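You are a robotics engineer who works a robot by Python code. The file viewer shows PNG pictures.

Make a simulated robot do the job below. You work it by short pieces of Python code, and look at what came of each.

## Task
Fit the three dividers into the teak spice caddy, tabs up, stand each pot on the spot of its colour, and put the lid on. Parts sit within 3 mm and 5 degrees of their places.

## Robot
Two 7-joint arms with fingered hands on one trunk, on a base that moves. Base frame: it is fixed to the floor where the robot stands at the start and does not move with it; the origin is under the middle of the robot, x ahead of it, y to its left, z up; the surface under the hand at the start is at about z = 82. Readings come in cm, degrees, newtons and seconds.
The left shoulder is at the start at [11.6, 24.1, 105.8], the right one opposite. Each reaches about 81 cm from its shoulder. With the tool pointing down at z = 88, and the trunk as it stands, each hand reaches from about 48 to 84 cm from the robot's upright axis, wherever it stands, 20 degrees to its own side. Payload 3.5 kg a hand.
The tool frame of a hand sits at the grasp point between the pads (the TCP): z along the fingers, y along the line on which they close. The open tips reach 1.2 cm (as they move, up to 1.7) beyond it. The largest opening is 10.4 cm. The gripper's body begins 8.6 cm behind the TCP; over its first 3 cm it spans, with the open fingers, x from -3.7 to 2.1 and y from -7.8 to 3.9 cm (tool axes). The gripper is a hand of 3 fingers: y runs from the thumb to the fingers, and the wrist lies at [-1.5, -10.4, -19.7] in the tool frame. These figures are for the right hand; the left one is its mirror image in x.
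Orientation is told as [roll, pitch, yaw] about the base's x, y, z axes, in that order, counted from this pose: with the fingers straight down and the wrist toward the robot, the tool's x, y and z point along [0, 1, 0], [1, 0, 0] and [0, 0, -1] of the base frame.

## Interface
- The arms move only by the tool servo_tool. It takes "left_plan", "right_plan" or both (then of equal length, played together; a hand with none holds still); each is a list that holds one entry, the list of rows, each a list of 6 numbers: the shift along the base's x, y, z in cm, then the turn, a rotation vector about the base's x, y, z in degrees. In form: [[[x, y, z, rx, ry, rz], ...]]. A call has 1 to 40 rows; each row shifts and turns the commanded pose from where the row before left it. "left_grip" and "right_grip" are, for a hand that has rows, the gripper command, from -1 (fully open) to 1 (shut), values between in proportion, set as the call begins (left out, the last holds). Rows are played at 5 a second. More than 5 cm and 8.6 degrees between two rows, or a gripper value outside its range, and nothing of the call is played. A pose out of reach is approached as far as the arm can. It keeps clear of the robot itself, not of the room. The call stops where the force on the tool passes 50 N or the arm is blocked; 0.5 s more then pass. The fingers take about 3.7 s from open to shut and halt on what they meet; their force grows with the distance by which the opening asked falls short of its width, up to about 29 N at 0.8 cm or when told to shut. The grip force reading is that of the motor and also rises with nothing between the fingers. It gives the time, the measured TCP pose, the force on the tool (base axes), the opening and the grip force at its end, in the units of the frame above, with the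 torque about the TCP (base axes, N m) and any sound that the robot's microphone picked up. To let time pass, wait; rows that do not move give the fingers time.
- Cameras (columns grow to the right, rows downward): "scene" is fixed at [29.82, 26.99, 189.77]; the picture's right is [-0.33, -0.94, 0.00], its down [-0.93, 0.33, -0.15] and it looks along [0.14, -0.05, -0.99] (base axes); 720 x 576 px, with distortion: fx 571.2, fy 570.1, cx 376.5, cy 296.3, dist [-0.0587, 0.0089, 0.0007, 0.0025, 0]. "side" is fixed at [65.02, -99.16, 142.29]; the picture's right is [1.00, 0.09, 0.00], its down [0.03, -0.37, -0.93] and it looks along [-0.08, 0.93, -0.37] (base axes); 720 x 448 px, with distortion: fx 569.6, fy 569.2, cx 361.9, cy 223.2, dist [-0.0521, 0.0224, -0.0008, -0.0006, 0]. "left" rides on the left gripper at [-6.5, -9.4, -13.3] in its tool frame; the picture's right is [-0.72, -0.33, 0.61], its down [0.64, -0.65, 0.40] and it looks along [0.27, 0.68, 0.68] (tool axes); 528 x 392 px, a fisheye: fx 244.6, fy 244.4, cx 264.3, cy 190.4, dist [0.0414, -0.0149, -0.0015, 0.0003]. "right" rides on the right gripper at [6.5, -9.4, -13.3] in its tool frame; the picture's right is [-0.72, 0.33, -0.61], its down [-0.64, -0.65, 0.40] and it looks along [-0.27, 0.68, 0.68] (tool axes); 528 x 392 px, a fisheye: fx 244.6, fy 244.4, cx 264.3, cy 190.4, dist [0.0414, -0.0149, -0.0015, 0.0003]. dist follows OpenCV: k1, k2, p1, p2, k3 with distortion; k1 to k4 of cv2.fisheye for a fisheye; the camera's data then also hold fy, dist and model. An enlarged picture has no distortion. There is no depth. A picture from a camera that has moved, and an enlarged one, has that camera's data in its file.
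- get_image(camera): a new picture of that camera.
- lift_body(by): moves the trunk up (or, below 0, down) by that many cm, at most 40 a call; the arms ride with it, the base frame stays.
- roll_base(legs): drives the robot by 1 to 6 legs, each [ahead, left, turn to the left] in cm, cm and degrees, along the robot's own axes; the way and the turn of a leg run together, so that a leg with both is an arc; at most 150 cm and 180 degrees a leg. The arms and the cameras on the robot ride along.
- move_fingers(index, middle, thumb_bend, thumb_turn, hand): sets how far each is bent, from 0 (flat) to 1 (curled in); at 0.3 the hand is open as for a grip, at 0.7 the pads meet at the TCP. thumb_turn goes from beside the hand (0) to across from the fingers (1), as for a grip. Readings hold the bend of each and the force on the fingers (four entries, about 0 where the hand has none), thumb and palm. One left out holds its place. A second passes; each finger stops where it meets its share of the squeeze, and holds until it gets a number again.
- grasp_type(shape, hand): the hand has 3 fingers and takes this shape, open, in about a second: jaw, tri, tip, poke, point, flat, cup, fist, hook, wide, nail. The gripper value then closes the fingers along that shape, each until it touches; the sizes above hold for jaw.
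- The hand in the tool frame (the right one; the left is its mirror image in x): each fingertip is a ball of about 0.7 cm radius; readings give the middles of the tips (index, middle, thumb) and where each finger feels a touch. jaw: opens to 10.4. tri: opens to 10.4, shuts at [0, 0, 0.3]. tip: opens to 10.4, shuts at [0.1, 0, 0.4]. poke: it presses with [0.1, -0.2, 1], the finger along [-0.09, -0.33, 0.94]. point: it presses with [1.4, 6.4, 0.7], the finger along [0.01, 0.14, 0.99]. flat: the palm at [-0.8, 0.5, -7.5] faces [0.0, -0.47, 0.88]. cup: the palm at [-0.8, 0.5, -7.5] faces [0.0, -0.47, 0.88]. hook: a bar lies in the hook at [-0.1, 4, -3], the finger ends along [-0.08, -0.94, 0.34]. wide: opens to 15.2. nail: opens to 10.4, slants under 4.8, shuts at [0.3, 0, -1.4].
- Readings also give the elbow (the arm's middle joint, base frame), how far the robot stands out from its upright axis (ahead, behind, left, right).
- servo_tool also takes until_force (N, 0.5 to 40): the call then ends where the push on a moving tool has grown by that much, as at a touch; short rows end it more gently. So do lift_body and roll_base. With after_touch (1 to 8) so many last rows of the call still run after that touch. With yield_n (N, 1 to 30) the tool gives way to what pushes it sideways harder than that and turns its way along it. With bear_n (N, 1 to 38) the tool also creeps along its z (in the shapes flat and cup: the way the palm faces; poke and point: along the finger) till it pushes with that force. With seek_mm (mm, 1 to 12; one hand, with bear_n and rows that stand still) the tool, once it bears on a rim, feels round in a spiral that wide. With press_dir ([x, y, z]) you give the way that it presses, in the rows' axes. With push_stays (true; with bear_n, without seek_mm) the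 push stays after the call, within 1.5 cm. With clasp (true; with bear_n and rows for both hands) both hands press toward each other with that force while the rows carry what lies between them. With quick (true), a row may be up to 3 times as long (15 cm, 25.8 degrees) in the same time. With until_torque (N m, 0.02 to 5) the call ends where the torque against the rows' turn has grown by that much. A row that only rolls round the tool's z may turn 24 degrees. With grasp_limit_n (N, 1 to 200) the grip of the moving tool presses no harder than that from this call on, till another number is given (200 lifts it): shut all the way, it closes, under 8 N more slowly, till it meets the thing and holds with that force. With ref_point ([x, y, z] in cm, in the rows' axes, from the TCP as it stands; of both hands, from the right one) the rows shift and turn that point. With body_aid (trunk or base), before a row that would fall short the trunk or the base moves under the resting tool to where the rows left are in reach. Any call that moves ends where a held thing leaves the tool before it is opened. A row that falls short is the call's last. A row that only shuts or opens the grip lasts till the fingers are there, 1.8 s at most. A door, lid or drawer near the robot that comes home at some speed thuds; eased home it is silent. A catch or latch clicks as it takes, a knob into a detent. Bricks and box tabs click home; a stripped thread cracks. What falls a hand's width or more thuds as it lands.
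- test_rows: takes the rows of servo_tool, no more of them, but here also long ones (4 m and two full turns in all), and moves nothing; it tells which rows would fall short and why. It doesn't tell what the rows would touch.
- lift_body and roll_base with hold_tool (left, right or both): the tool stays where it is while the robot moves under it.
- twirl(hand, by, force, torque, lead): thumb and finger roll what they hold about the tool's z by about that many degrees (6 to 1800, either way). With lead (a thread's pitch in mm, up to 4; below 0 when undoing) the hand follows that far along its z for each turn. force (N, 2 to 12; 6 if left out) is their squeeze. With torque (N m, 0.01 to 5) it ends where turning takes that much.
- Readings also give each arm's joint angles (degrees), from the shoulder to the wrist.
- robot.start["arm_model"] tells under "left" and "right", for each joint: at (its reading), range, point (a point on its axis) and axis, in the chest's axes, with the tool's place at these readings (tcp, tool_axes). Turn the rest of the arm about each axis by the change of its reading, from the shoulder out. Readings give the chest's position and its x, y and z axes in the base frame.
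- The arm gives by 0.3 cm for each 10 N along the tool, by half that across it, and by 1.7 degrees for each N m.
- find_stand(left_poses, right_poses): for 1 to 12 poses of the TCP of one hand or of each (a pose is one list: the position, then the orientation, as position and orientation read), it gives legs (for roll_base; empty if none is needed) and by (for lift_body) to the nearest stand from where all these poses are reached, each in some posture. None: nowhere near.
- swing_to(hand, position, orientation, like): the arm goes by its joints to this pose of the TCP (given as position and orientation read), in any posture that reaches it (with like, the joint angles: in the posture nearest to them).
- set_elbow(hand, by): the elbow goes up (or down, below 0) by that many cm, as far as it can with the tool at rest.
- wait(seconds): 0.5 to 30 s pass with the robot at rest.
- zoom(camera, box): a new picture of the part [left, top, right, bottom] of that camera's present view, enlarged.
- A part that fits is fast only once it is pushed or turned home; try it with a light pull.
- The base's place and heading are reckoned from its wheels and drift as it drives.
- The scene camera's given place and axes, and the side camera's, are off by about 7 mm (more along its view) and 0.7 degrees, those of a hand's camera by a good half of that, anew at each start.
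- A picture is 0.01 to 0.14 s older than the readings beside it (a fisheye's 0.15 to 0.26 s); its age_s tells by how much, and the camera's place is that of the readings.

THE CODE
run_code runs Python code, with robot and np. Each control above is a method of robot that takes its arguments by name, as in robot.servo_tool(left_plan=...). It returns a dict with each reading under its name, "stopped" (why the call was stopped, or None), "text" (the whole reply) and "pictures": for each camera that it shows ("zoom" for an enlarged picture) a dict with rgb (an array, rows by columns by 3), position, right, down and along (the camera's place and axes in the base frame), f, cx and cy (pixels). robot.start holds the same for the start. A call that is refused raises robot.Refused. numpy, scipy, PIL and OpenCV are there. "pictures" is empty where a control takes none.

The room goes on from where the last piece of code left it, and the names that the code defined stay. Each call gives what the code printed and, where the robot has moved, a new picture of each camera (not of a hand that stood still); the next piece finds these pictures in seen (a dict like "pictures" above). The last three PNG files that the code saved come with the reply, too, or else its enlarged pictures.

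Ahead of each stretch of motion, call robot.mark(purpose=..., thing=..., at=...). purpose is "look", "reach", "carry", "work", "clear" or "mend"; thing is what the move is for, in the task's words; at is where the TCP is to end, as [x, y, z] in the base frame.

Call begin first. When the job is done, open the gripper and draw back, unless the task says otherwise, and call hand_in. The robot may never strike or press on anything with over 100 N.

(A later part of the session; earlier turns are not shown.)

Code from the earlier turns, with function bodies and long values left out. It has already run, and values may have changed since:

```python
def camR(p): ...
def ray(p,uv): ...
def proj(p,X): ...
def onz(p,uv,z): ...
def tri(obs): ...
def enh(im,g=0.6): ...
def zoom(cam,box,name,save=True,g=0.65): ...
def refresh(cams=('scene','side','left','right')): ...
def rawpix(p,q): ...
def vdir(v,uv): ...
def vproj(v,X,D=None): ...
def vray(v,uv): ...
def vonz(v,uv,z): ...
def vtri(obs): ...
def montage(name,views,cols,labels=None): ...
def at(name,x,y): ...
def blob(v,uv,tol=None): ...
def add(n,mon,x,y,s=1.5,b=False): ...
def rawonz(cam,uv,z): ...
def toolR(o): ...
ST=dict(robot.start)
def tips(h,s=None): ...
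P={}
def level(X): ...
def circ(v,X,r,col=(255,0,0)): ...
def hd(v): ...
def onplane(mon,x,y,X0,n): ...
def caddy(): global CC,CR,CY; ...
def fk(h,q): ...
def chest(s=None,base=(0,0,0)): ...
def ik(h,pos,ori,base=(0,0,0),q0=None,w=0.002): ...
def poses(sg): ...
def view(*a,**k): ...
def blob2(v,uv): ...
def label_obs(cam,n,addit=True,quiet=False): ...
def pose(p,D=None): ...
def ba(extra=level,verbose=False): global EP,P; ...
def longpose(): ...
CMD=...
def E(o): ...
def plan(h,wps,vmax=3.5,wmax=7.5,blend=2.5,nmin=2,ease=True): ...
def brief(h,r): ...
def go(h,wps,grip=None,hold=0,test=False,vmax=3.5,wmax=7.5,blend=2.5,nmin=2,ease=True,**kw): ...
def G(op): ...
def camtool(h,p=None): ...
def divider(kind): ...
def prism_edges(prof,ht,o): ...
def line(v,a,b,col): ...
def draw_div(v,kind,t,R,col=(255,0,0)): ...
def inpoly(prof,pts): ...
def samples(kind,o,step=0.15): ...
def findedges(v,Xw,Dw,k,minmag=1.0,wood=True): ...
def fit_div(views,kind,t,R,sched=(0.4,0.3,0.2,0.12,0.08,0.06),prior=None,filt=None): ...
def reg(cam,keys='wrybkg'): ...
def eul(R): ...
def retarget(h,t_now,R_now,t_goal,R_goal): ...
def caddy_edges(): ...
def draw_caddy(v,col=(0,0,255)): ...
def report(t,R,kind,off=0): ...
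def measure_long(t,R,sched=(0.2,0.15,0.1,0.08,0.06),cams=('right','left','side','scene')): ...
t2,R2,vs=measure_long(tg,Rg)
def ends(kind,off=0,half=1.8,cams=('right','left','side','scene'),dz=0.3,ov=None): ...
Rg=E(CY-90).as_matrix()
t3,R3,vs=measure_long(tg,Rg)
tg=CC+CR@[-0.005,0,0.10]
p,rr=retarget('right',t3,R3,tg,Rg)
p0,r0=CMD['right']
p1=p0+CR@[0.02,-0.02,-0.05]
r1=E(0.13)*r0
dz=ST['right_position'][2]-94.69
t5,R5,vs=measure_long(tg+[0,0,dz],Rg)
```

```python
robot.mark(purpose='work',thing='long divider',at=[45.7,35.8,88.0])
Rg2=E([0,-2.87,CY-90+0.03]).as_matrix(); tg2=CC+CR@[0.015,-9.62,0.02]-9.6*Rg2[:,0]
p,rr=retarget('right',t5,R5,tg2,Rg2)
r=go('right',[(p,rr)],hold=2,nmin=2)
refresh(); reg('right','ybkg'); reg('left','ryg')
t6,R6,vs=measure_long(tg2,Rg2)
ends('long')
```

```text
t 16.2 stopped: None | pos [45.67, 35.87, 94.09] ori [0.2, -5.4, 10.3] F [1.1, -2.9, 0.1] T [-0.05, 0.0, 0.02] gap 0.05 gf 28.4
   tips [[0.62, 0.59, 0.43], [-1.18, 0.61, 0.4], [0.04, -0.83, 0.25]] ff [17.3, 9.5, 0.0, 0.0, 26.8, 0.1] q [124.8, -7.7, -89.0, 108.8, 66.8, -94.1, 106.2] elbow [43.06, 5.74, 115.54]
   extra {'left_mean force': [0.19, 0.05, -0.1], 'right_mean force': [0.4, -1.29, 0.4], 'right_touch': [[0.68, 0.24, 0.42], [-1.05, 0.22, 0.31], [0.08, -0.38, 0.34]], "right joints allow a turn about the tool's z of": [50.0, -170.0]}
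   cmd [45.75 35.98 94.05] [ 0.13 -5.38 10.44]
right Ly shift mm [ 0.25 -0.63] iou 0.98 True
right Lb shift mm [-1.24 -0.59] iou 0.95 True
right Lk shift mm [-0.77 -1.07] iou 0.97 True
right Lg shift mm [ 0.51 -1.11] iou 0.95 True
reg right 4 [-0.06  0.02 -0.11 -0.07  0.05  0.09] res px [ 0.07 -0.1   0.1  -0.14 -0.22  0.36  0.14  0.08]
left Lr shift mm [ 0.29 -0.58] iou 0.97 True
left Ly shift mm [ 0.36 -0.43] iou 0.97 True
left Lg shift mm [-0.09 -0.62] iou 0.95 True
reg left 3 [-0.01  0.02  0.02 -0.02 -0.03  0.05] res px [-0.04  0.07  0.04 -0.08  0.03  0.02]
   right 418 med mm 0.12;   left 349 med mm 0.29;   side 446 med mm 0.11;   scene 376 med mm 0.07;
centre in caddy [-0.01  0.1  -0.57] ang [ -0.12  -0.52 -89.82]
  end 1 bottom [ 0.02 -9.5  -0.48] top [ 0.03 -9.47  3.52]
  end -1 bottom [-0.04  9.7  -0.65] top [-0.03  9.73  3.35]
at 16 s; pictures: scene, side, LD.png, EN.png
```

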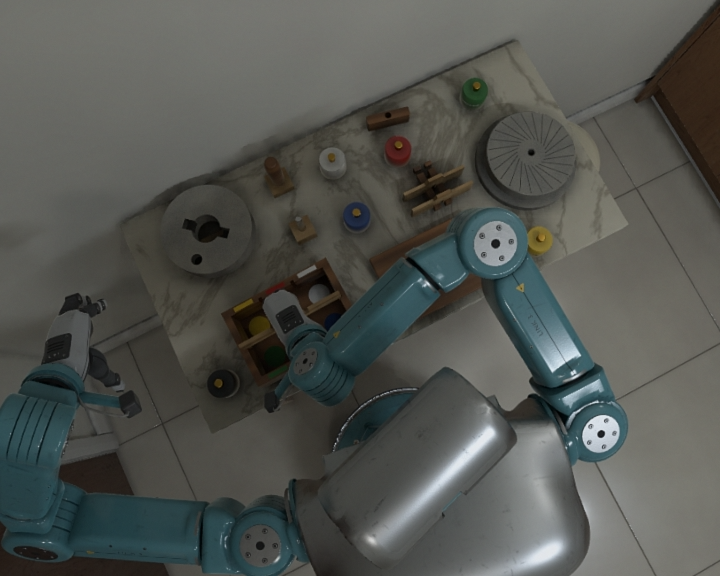

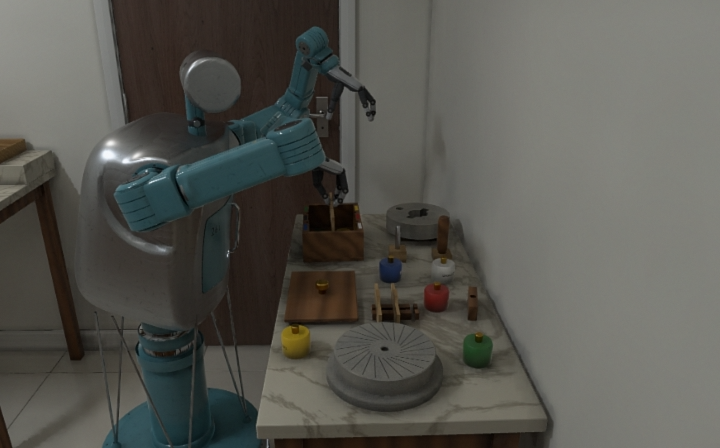

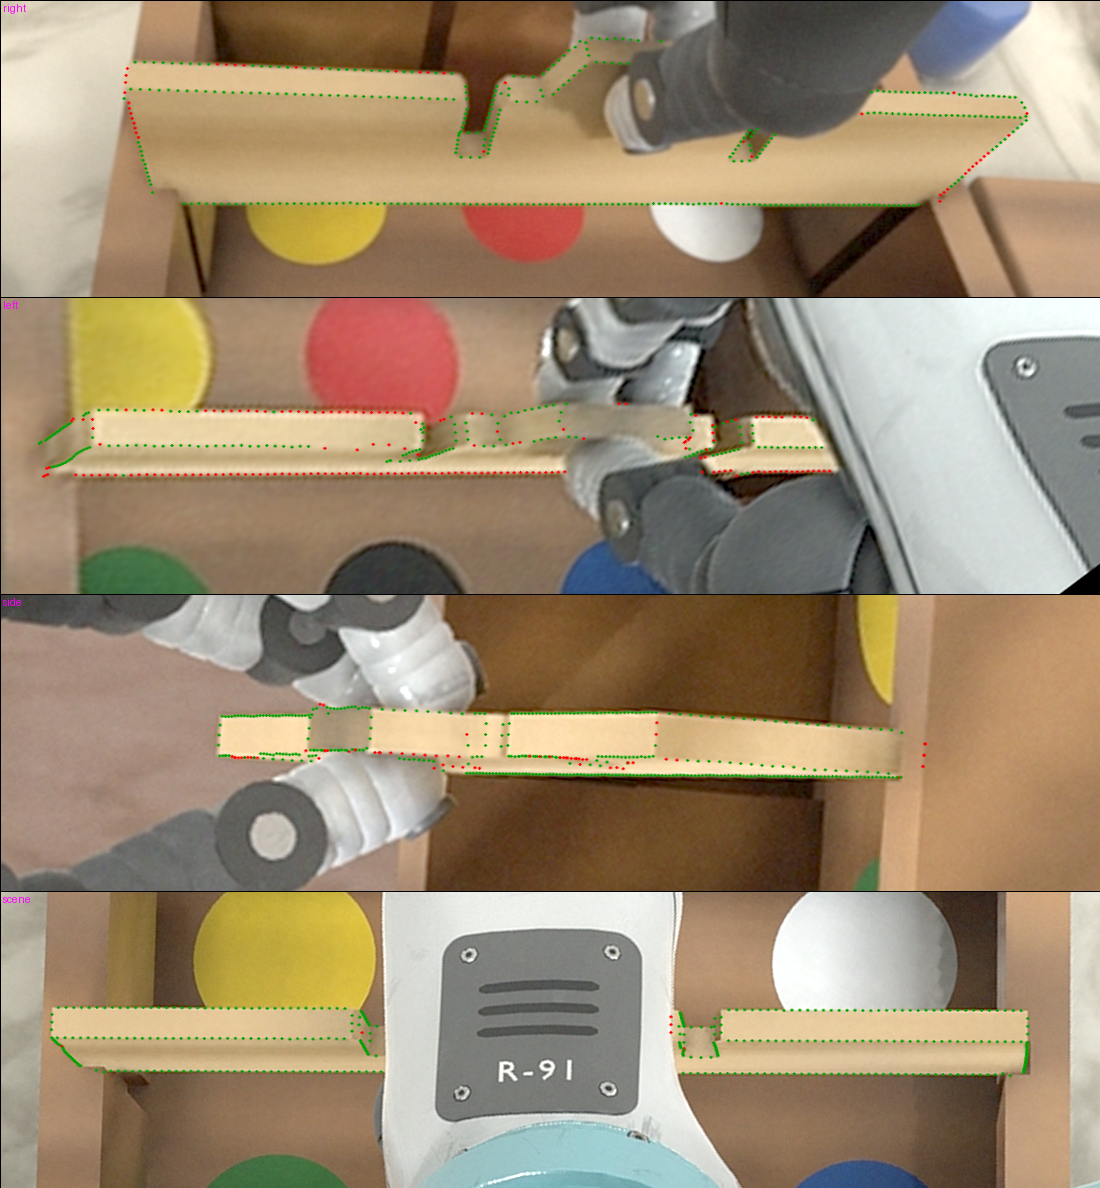

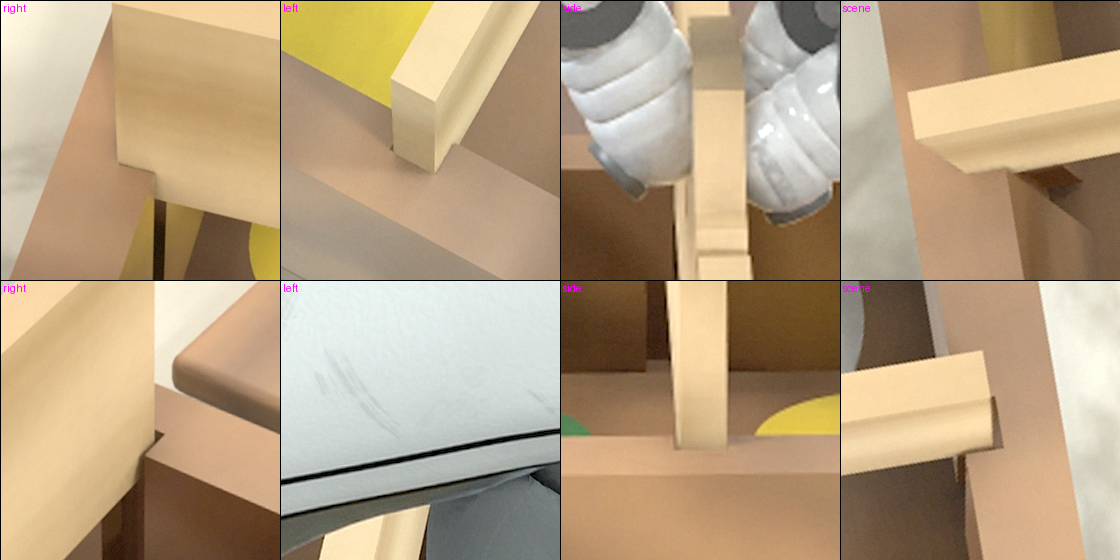

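```python
def sync(h): CMD[h]=(np.array(ST[h+'_position'],float),E(ST[h+'_orientation']))
p0,r0=CMD['right']
p1=p0+CR@[0.0,-0.18,-0.4]; r1=E(-0.15)*r0
r=go('right',[(p1,r1),([p1[0],p1[1],87.9],r1)],vmax=0.5,wmax=0.5,blend=0.1,until_force=4)
refresh(); reg('right','ybkg'); reg('left','ryg')
dz=ST['right_position'][2]-94.09
t7,R7,vs=measure_long(CC+[0,0,-0.57+dz],Rg,cams=('right','left','scene'))
```

```text
t 19.7 stopped: None | pos [45.68, 35.69, 88.12] ori [0.3, -5.4, 10.4] F [0.0, 0.2, 1.6] T [0.01, -0.02, -0.05] gap 0.05 gf 29.2
   tips [[0.62, 0.59, 0.43], [-1.18, 0.61, 0.4], [0.02, -0.86, 0.22]] ff [17.7, 9.7, 0.0, 0.0, 27.3, 0.0] q [115.1, -8.5, -94.2, 110.7, 56.7, -95.2, 109.0] elbow [44.4, 6.41, 110.17]
   extra {'right_touch': [[0.55, 0.22, 0.43], [-0.89, 0.21, 0.34], [-0.01, -0.41, 0.2]], "right joints allow a turn about the tool's z of": [40.0, -180.0]}
   cmd [45.78 35.8  87.9 ] [ 0.13 -5.38 10.29]
right Ly shift mm [-0.38  0.17] iou 0.97 True
right Lb shift mm [-0.93  0.41] iou 0.95 True
right Lk shift mm [-0.73  0.2 ] iou 0.96 True
right Lg shift mm [-0.16 -0.34] iou 0.93 True
reg right 4 [ 0.04  0.01 -0.08 -0.08  0.02  0.07] res px [-0.07  0.01  0.19  0.07 -0.   -0.09  0.01 -0.14]
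left Lr shift mm [ 0.1 -0.3] iou 0.96 True
left Ly shift mm [ 0.17 -0.32] iou 0.96 True
left Lg shift mm [-0.1  -0.37] iou 0.95 True
reg left 3 [-0.01  0.03  0.01  0.   -0.    0.02] res px [ 0.02 -0.09  0.01  0.09 -0.03  0.04]
   right 339 med mm 0.12;   left 307 med mm 0.10;   scene 319 med mm 0.10;
centre in caddy [ 0.02  0.02 -6.63] ang [  0.21   0.1  -89.78]
  end 1 bottom [ 0.06 -9.58 -6.65] top [ 0.05 -9.59 -2.65]
  end -1 bottom [-0.01  9.62 -6.61] top [-0.03  9.61 -2.61]
at 20 s; pictures: scene, right, side, LD.png
```

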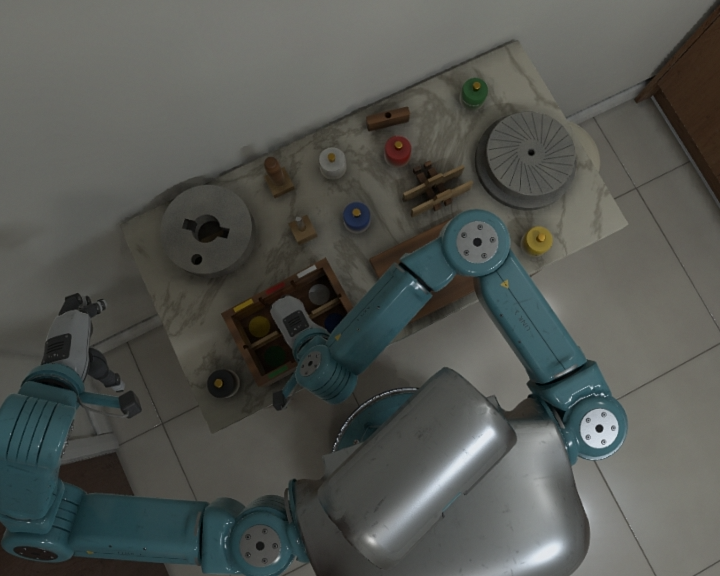

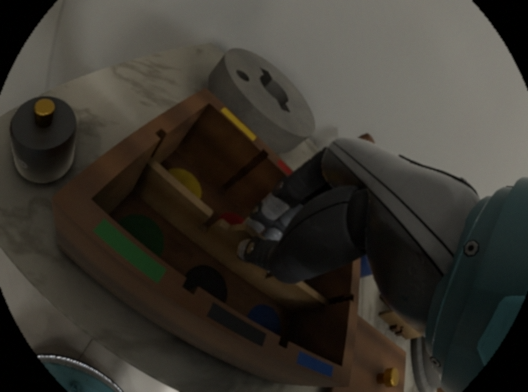

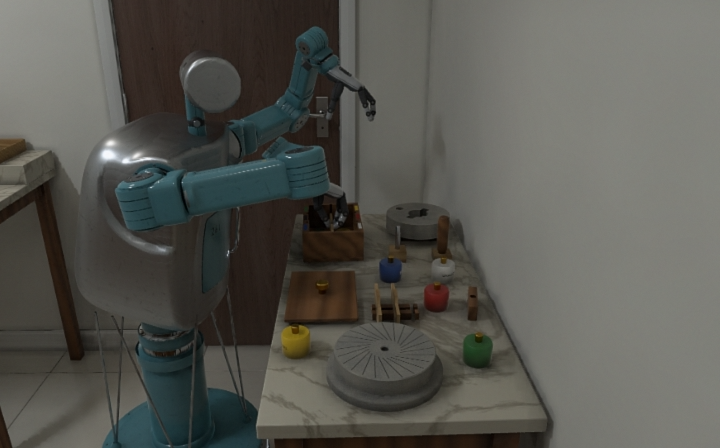

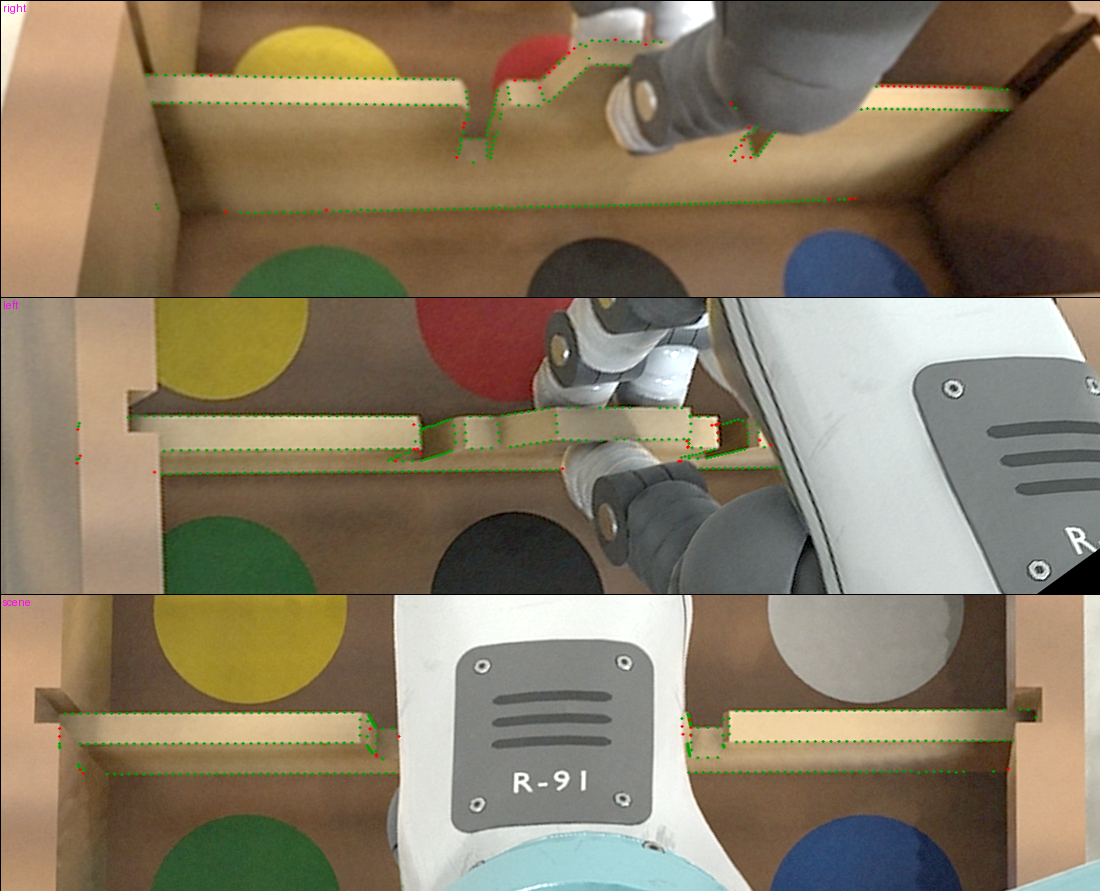

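```python
print(ST['right_bend'])
SP={}
allv=[]
for s in('S1','S2'):
    a=(P[s+'rf']+P[s+'rn'])/2;b=(P[s+'lf']+P[s+'ln'])/2; c=(a+b)/2; t=np.r_[c[:2],82.02]; R=E(hd(b-a)).as_matrix(); print(c,hd(b-a))
    vs=[view('scene',t+[0,0,3],8,560,aspect=.8),view('side',t+[0,0,3],6,560,aspect=.8)]
    SP[s]=fit_div(vs,'short',t,R,(0.15,0.1,0.08,0.06)); print(s,SP[s][0],eul(SP[s][1])); allv+=vs
montage('SD',allv,2)
```

```text
[0.7, 0.7, 0.68, 1.0]
[59.55  1.98 86.  ] 97.20746584320945
   scene 355 med mm 0.09;   side 283 med mm 0.10;
S1 [59.54  2.01 82.08] [-0.02 -0.19 97.29]
[62.95  2.46 86.16] 96.86798659342534
   scene 351 med mm 0.08;   side 260 med mm 0.08;
S2 [63.    2.43 82.04] [-0.    0.01 97.26]
at 20 s; pictures: SD.png
```

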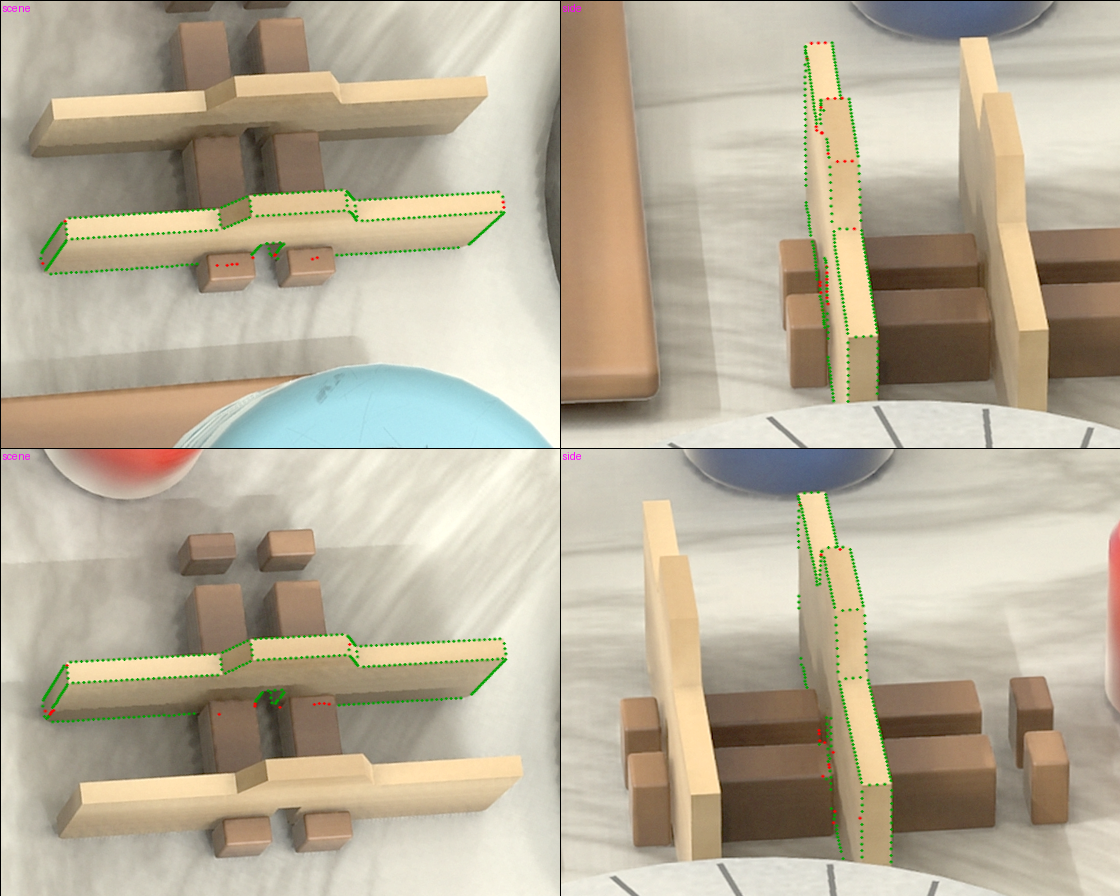

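```python
def okrows(h,wps,**k):
    rows,_=plan(h,wps,**k); tx=robot.test_rows(**{h+'_plan':[rows]})['text']
    if 'every row is in reach' not in tx: raise RuntimeError(tx)
    return len(rows)
def fl(p): return [float(round(x,2)) for x in p]
def short_grasp(s):
    t,R=SP[s]; yaw=eul(R)[2]-90-0.3; Rt=toolR([0,0,yaw])
    return np.r_[t[:2],86.92]+0.08*Rt[:,1]+0.12*Rt[:,0], E([0,-4.5,yaw])
gp,gr=short_grasp('S2'); p0,r0=CMD['right']
wps=[([p0[0],p0[1],94.5],r0),([gp[0],gp[1],94.0],gr),([gp[0],gp[1],89.0],gr)]
okrows('right',wps)
robot.mark(purpose='clear',thing='long divider',at=fl([p0[0],p0[1],94.5]))
r=go('right',None,grip=G(1.4),hold=1)
assert ST['right_finger_gap']>1.0
robot.mark(purpose='reach',thing='first short divider',at=fl(gp))
r=go('right',wps,hold=1)
refresh()
T=np.array(ST['right_position']); Rt=toolR(ST['right_orientation']); X=T+[0,0,-1]
vs=[view('side',X,6,520),view('right',X-[0,0,2],9,520),view('scene',X,8,520),view('scene',CC,12,520)]
for v in vs[:3]:
    for t_ in tips('right'): circ(v,t_,0.7)
    draw_div(v,'short',*SP['S2'],col=(0,0,255))
draw_caddy(vs[3])
montage('H',vs,2); print(ST['right_bend'])
```

```text
t 20.9 stopped: None | pos [45.79, 35.76, 87.81] ori [0.2, -5.3, 10.3] F [0.6, 0.1, -0.8] T [0.02, 0.01, 0.04] gap 1.53 gf 0.0
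   tips [[0.58, 1.4, 0.38], [-1.07, 1.41, 0.41], [0.03, -1.61, 0.3]] ff [0.0, 0.0, 0.0, 0.0, 0.1, 0.0] q [115.0, -8.5, -94.3, 110.7, 56.6, -95.1, 109.1] elbow [44.4, 6.41, 110.17]
   extra {'left_mean force': [-0.1, -0.2, -0.02], 'right_mean force': [0.18, -0.02, 1.29], "right joints allow a turn about the tool's z of": [40.0, -180.0]}
   cmd [45.78 35.8  87.9 ] [ 0.13 -5.38 10.29]
t 24.7 stopped: None | pos [63.01, 2.22, 89.05] ori [0.1, -4.5, 7.0] F [0.1, 0.5, 0.1] T [-0.01, -0.02, 0.0] gap 1.52 gf 0.0
   tips [[0.6, 1.46, 0.41], [-1.07, 1.41, 0.41], [-0.01, -1.47, 0.35]] ff [0.0, 0.0, 0.1, 0.0, 0.0, 0.1] q [111.0, 54.0, -92.6, 115.2, 58.2, -67.1, 61.2] elbow [35.01, -23.78, 107.75]
   extra {"right joints allow a turn about the tool's z of": [140.0, -190.0]}
   cmd [63.07  2.56 89.  ] [ 0.   -4.5   6.96]
[0.65, 0.64, 0.64, 1.0]
at 25 s; pictures: scene, right, side, H.png
```

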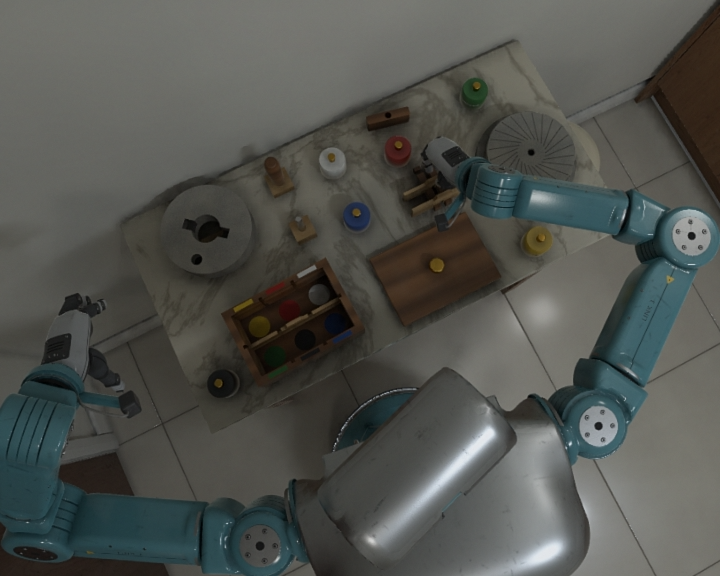

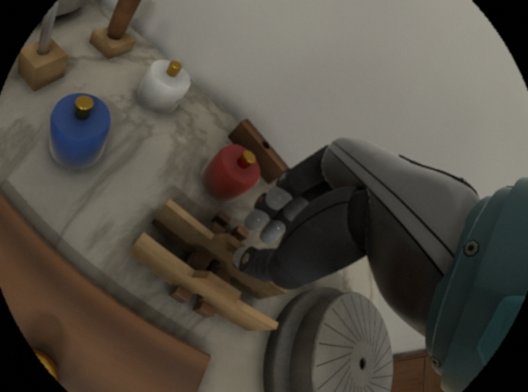

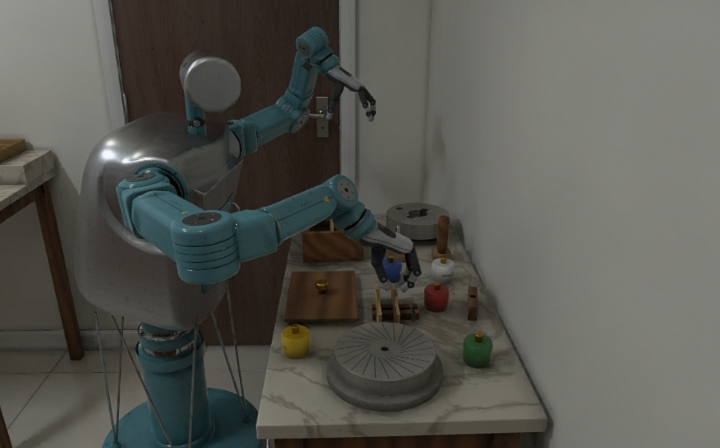

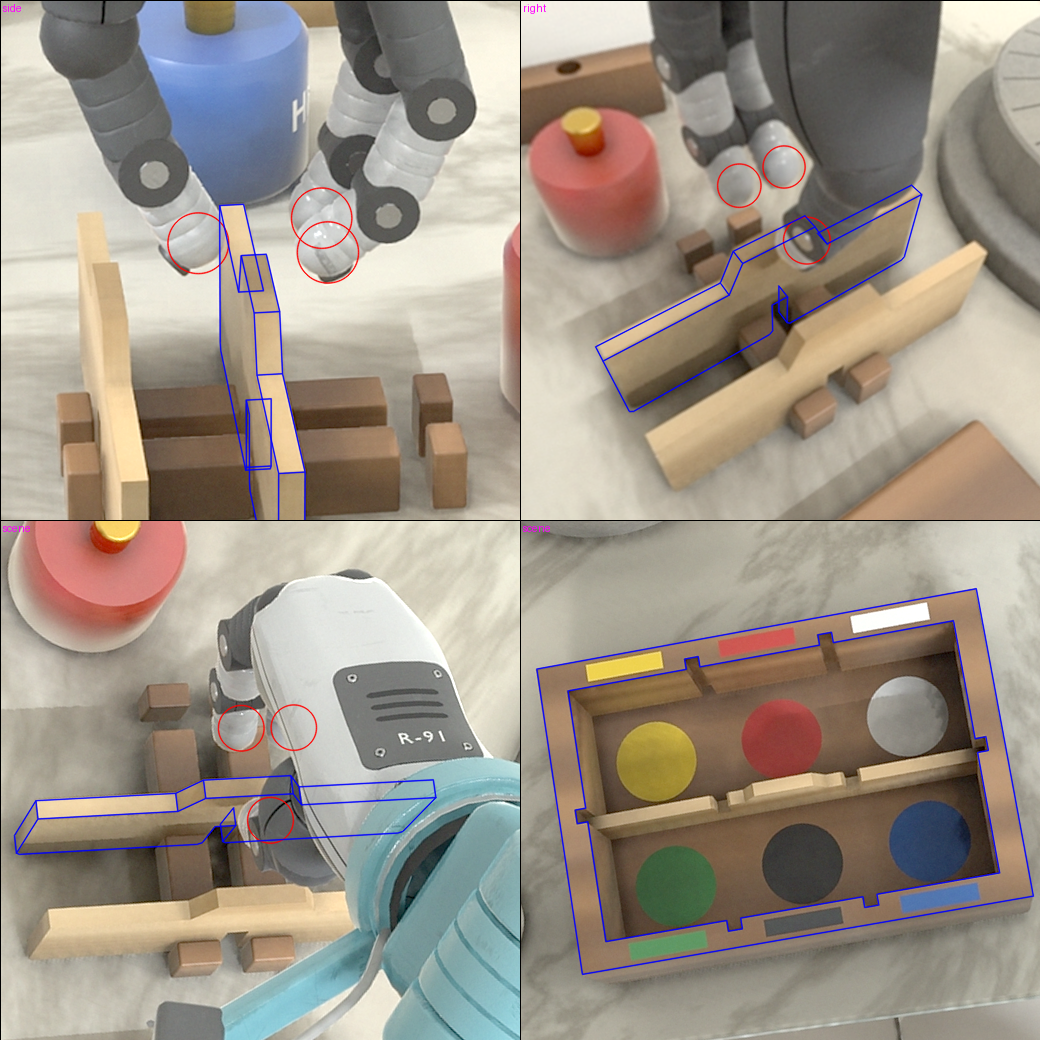

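```python
r=go('right',[(gp+[0.1,0.08,0],gr)],vmax=0.9,until_force=3)
if r['stopped']: sync('right')
else:
    r=go('right',None,grip=1,hold=2)
refresh()
T=np.array(ST['right_position']); Rt=toolR(ST['right_orientation']); t,R=SP['S2']
vs=[view('scene',t+[0,0,3],8,560,aspect=.8),view('side',t+[0,0,3.5],6,560,aspect=.8),view('right',t+[0,0,3],9,560,aspect=.8)]
t1,R1=fit_div(vs[:2],'short',t,R,(0.2,0.15,0.1,0.08,0.06)); print(t1,eul(R1))
tt,RR_=fit_div(vs[2:],'short',t1,R1,(0.2,0.15,0.1,0.08,0.06)); print(tt,eul(RR_))
montage('SD',vs,2); print(ST['right_bend'])
```

```text
t 26.2 stopped: None | pos [63.11, 2.57, 87.08] ori [0.1, -4.5, 7.0] F [-0.5, 1.9, -0.5] T [0.0, 0.01, 0.01] gap 1.52 gf 0.0
   tips [[0.6, 1.46, 0.41], [-1.07, 1.41, 0.41], [-0.01, -1.47, 0.35]] ff [0.0, 0.0, 0.0, 0.0, 0.0, 0.1] q [108.4, 53.6, -93.4, 115.1, 55.0, -65.7, 62.8] elbow [35.63, -23.38, 106.62]
   extra {"right joints allow a turn about the tool's z of": [150.0, -190.0]}
   cmd [63.17  2.64 86.92] [ 0.   -4.5   6.96]
t 27.7 stopped: None | pos [63.12, 2.57, 87.08] ori [0.1, -4.5, 7.1] F [-0.3, 0.4, 0.2] T [-0.02, 0.01, 0.03] gap 0.13 gf 29.7
   tips [[0.58, 0.8, 0.29], [-0.96, 0.72, 0.41], [0.15, -0.84, 0.2]] ff [16.4, 10.6, 0.0, 0.0, 27.0, 0.0] q [108.4, 53.6, -93.4, 115.1, 55.0, -65.7, 62.8] elbow [35.63, -23.38, 106.62]
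   extra {'left_mean force': [0.18, -0.09, -0.02], 'right_mean force': [0.08, 0.22, 0.2], 'right_touch': [[0.63, 0.26, 0.38], [-0.84, 0.23, 0.3], [0.11, -0.33, 0.25]], "right joints allow a turn about the tool's z of": [150.0, -190.0]}
   cmd [63.17  2.64 86.92] [ 0.   -4.5   6.96]
   scene 191 med mm 0.10;   side 253 med mm 0.09;
[62.99  2.49 82.11] [ 0.55 -0.41 95.05]
   right 255 med mm 0.10;
[63.18  2.38 81.99] [ 0.43 -0.7  95.24]
[0.7, 0.7, 0.69, 1.0]
at 28 s; pictures: scene, right, side, SD.png
```

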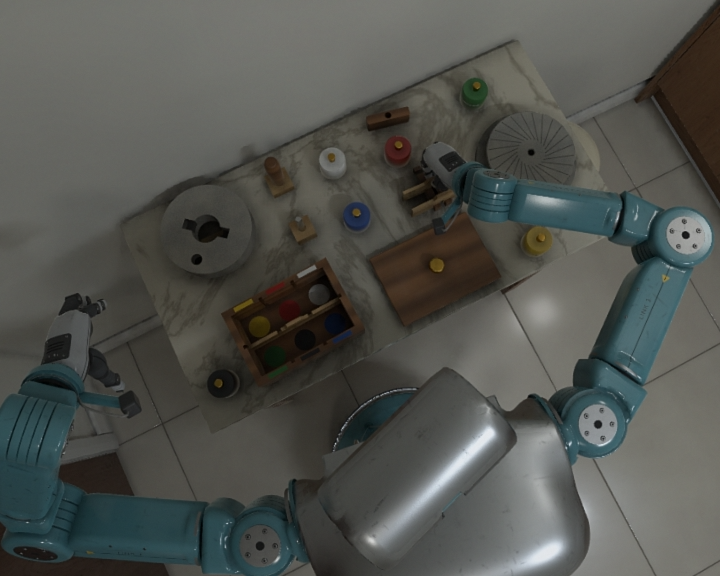

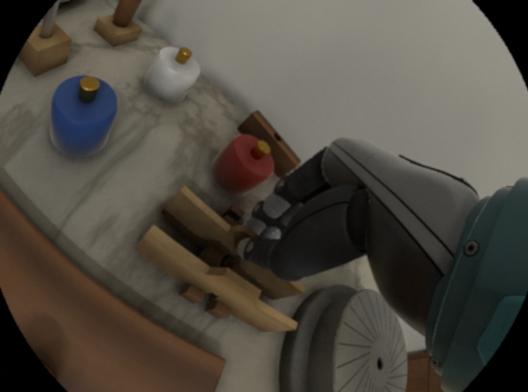

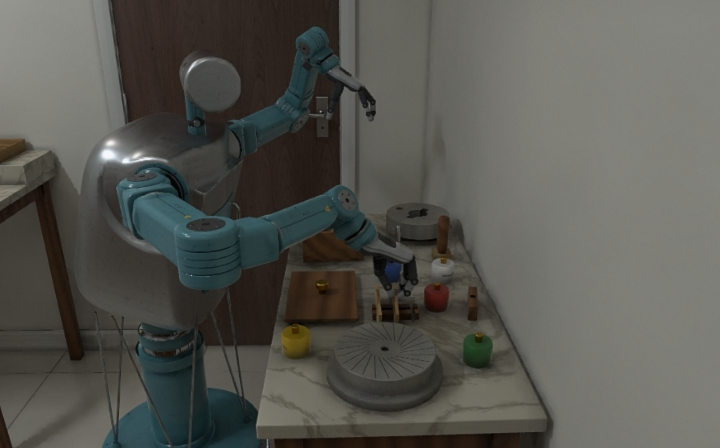

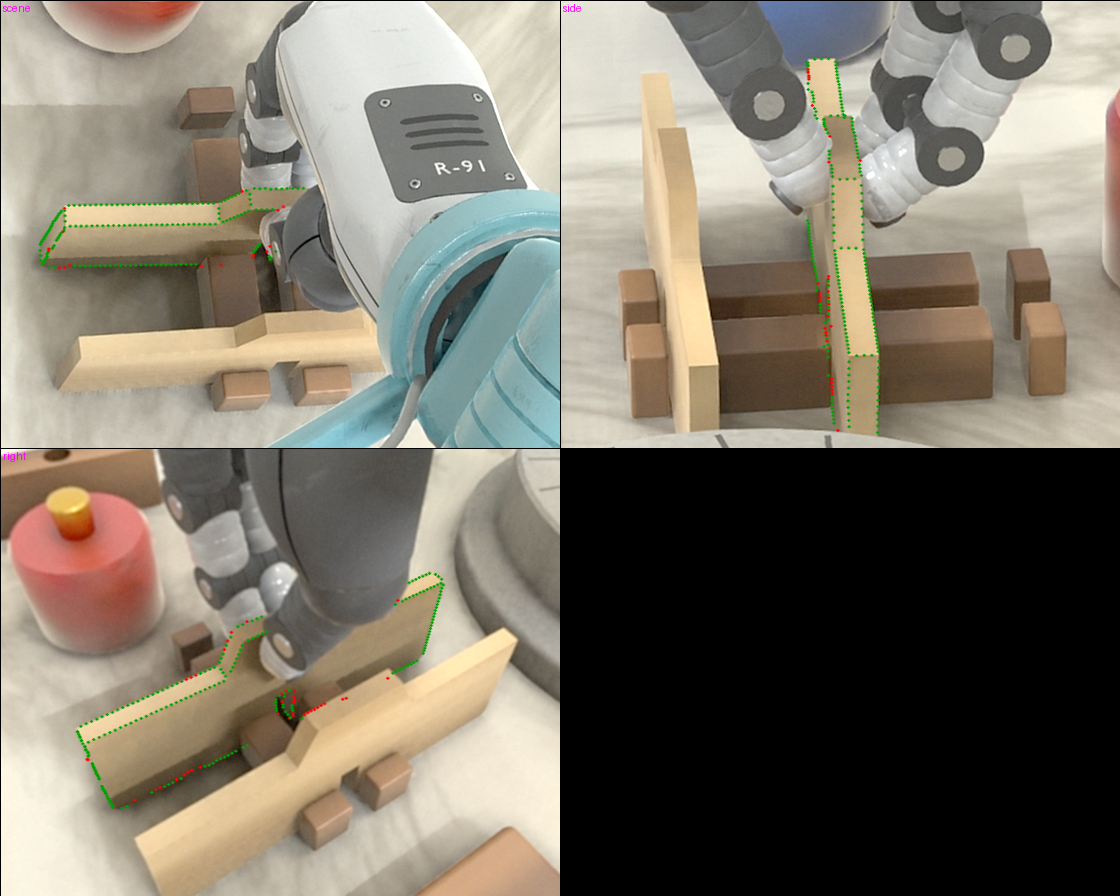

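```python
OFF=3.165
Rg=E(CY+180).as_matrix(); tg=CC+CR@[0,OFF,0.55]
p,rr=retarget('right',t1,R1,tg,Rg); p0,r0=CMD['right']
wps=[([p0[0],p0[1],96.5],r0),([p[0],p[1],97.8],rr),(p,rr)]
okrows('right',wps)
robot.mark(purpose='carry',thing='first short divider',at=fl([p[0],p[1],89.0]))
r=go('right',wps,hold=3)
def report(t,R,kind,off=0):
    L=9.6 if kind=='long' else 6.42; e=eul(R)-[0,0,CY+(-90 if kind=='long' else 180)]; e[2]=(e[2]+180)%360-180
    print('centre in caddy',(t-CC)@CR-[0,off,0],'ang',e)
    for s in(1,-1): print('  end',s,'bottom',(t+s*L*R[:,0]-CC)@CR-[0,off,0],'top',(t+s*L*R[:,0]+4*R[:,2]-CC)@CR-[0,off,0])
def notwall(v,Xw,Xs):
    o=(pose(v)[0]-CC)@CR; X=(Xw-CC)@CR; Y=X+(o-X)*(np.maximum(-X[:,2],0)/(o[2]-X[:,2]))[:,None]
    return (X[:,2]>0)|((np.abs(Y[:,0])<5.85)&(np.abs(Y[:,1])<9.05)&(np.abs(X[:,0])<5.9))
def measure_short(t,R,sched=(0.3,0.2,0.15,0.1,0.08,0.06),cams=('right','left','side','scene'),use=None):
    cc=t+[0,0,2]
    vs=[view(c_,cc,dict(right=9,left=8,side=8,scene=8.5)[c_],600,aspect=.75,up=list(CR[:,1]) if c_=='scene' else None) for c_ in cams]
    t,R=fit_div([v for v in vs if use is None or v['cam'] in use],'short',t,R,sched,filt=notwall); report(t,R,'short',OFF); montage('LD',vs,2); return t,R,vs
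refresh(); reg('right'); reg('left','wryg')
t2,R2,vs=measure_short(tg,Rg)
ends('short',OFF,ov=(t2,R2))
```

```text
t 32.1 stopped: None | pos [44.95, 38.94, 95.41] ori [-0.4, -5.3, 101.3] F [-0.4, 0.3, 0.4] T [0.03, 0.01, 0.01] gap 0.02 gf 29.2
   tips [[0.45, 0.75, 0.36], [-1.39, 0.44, 0.25], [-0.05, -0.77, 0.3]] ff [17.3, 10.4, 0.0, 0.0, 27.8, 0.1] q [109.3, 3.6, -78.6, 92.5, 103.0, -60.0, -13.5] elbow [45.71, 0.13, 108.23]
   extra {'left_mean force': [0.14, -0.13, 0.14], 'right_mean force': [-0.02, 0.3, -0.32], 'right_touch': [[0.57, 0.25, 0.33], [-1.32, 0.09, 0.28], [-0.01, -0.32, 0.29]], "right joints allow a turn about the tool's z of": [130.0, -70.0]}
   cmd [44.99 39.   95.3 ] [ -0.43  -5.04 101.34]
right Lr shift mm [-0.83 -0.82] iou 0.96 True
right Lb shift mm [ 0.39 -0.58] iou 0.97 True
right Lk shift mm [ 0.16 -0.97] iou 0.96 True
right Lg shift mm [-0.12 -1.02] iou 0.96 True
reg right 4 [-0.08  0.04 -0.01 -0.13  0.03  0.04] res px [ 0.03 -0.06  0.   -0.2  -0.23  0.24  0.19 -0.01]
left Ly shift mm [-0.01 -0.23] iou 0.96 True
left Lg shift mm [-0.15 -0.54] iou 0.96 True
reg left 2 [0.01 0.02 0.02 0.09 0.01 0.11] res px [ 0.1  -0.07 -0.01  0.13]
   right 289 med mm 0.09;   left 251 med mm 0.10;   side 198 med mm 0.07;   scene 212 med mm 0.14;
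centre in caddy [0.16 0.12 0.51] ang [-1.42  0.32 -4.69]
  end 1 bottom [-6.24  0.64  0.47] top [-6.27  0.54  4.47]
  end -1 bottom [ 6.56 -0.41  0.54] top [ 6.53 -0.51  4.54]
at 32 s; pictures: scene, right, side, LD.png, EN.png
```

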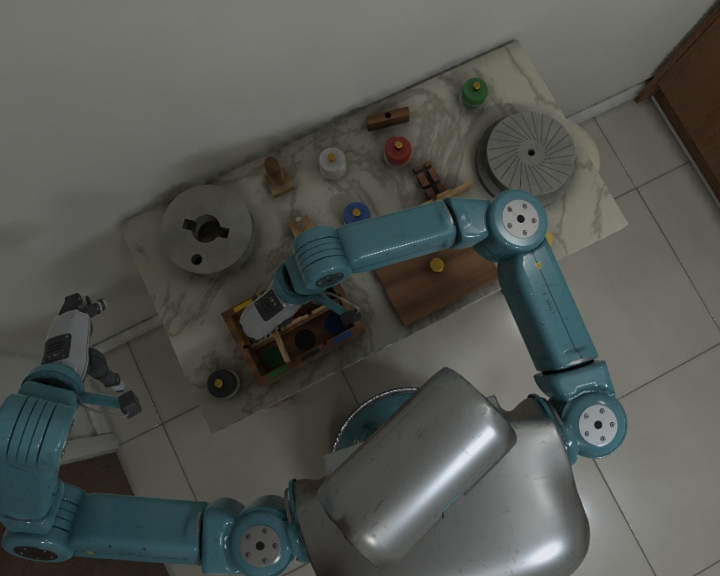

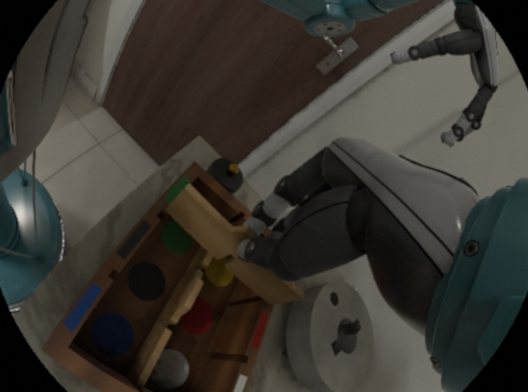

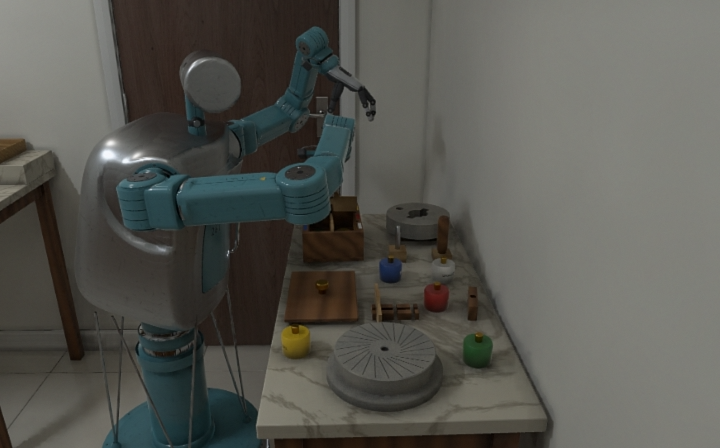

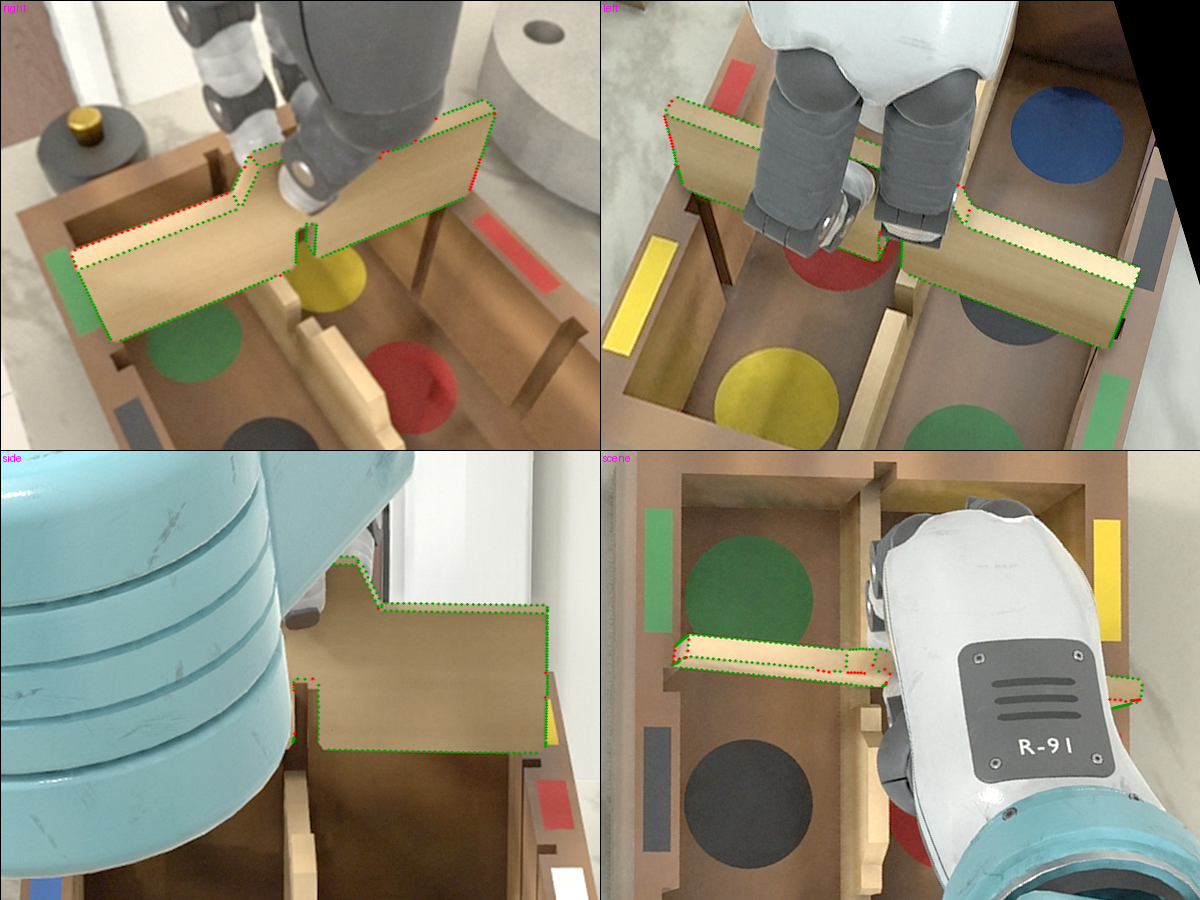

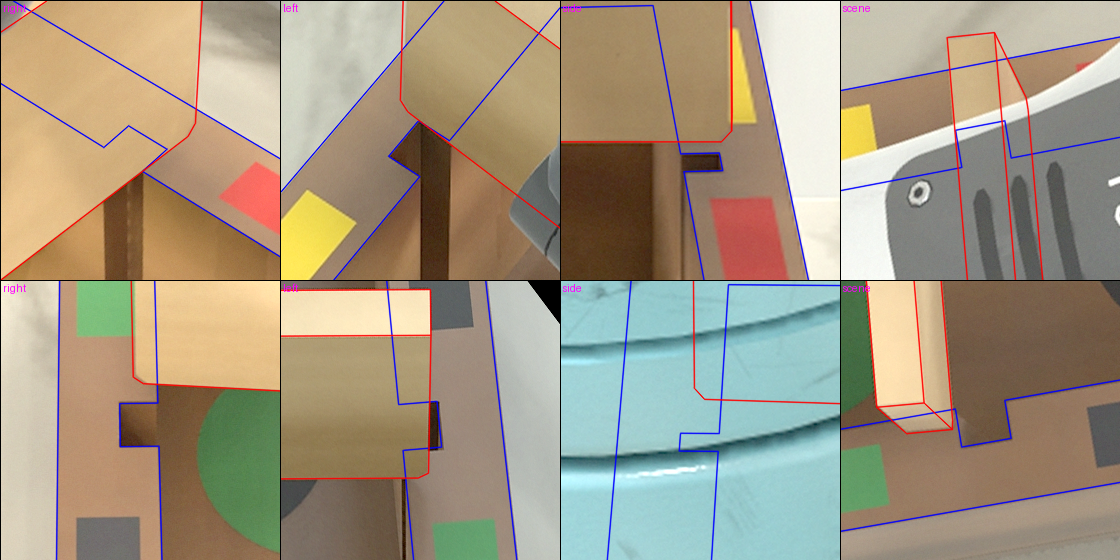

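```python
_div=divider
def divider(kind):
    p,h=_div(kind); p=p.copy(); m=np.abs(p[:,0])>6; p[m,0]-=np.sign(p[m,0])*0.03; return p,0.3
tg=CC+CR@[0,OFF,0.12]
p,rr=retarget('right',t2,R2,tg,Rg)
r=go('right',[(p,rr)],hold=3,nmin=2)
refresh(); reg('right'); reg('left','wryg')
t3,R3,vs=measure_short(tg,Rg)
ends('short',OFF)
```

```text
t 33.2 stopped: None | pos [44.71, 38.8, 95.13] ori [0.1, -3.5, 105.7] F [0.5, 0.1, -0.5] T [0.03, 0.0, -0.01] gap 0.02 gf 28.7
   tips [[0.45, 0.75, 0.36], [-1.39, 0.44, 0.25], [-0.09, -0.79, 0.3]] ff [17.1, 11.8, 0.1, 0.0, 28.9, 0.1] q [108.7, 1.5, -77.9, 89.1, 105.9, -63.6, -19.5] elbow [45.45, 0.8, 107.98]
   extra {'left_mean force': [-0.12, -0.2, -0.02], 'right_mean force': [0.17, 0.11, -0.6], 'right_touch': [[0.6, 0.28, 0.33], [-1.43, 0.16, 0.31], [-0.01, -0.4, 0.28]], "right joints allow a turn about the tool's z of": [130.0, -60.0]}
   cmd [44.87 38.95 94.91] [  0.04  -3.67 105.99]
right Lr shift mm [-1.52 -0.74] iou 0.97 True
right Lb shift mm [ 0.42 -1.09] iou 0.98 True
right Lk shift mm [-0.38 -1.53] iou 0.97 True
reg right 3 [-0.07  0.1  -0.   -0.17  0.01  0.03] res px [ 0.11 -0.04  0.12 -0.22 -0.05  0.22]
left Ly shift mm [-0.03 -0.18] iou 0.95 True
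left Lg shift mm [-0.2  -0.63] iou 0.96 True
reg left 2 [-0.    0.03  0.01  0.13  0.01  0.15] res px [ 0.11 -0.11  0.02  0.17]
   right 289 med mm 0.12;   left 249 med mm 0.04;   side 174 med mm 0.12;   scene 209 med mm 0.12;
centre in caddy [-0.06  0.02  0.15] ang [0.2  0.31 0.19]
  end 1 bottom [-6.48 -0.    0.11] top [-6.51  0.01  4.11]
  end -1 bottom [6.36 0.04 0.18] top [6.33 0.05 4.18]
at 33 s; pictures: scene, right, side, LD.png, EN.png
```

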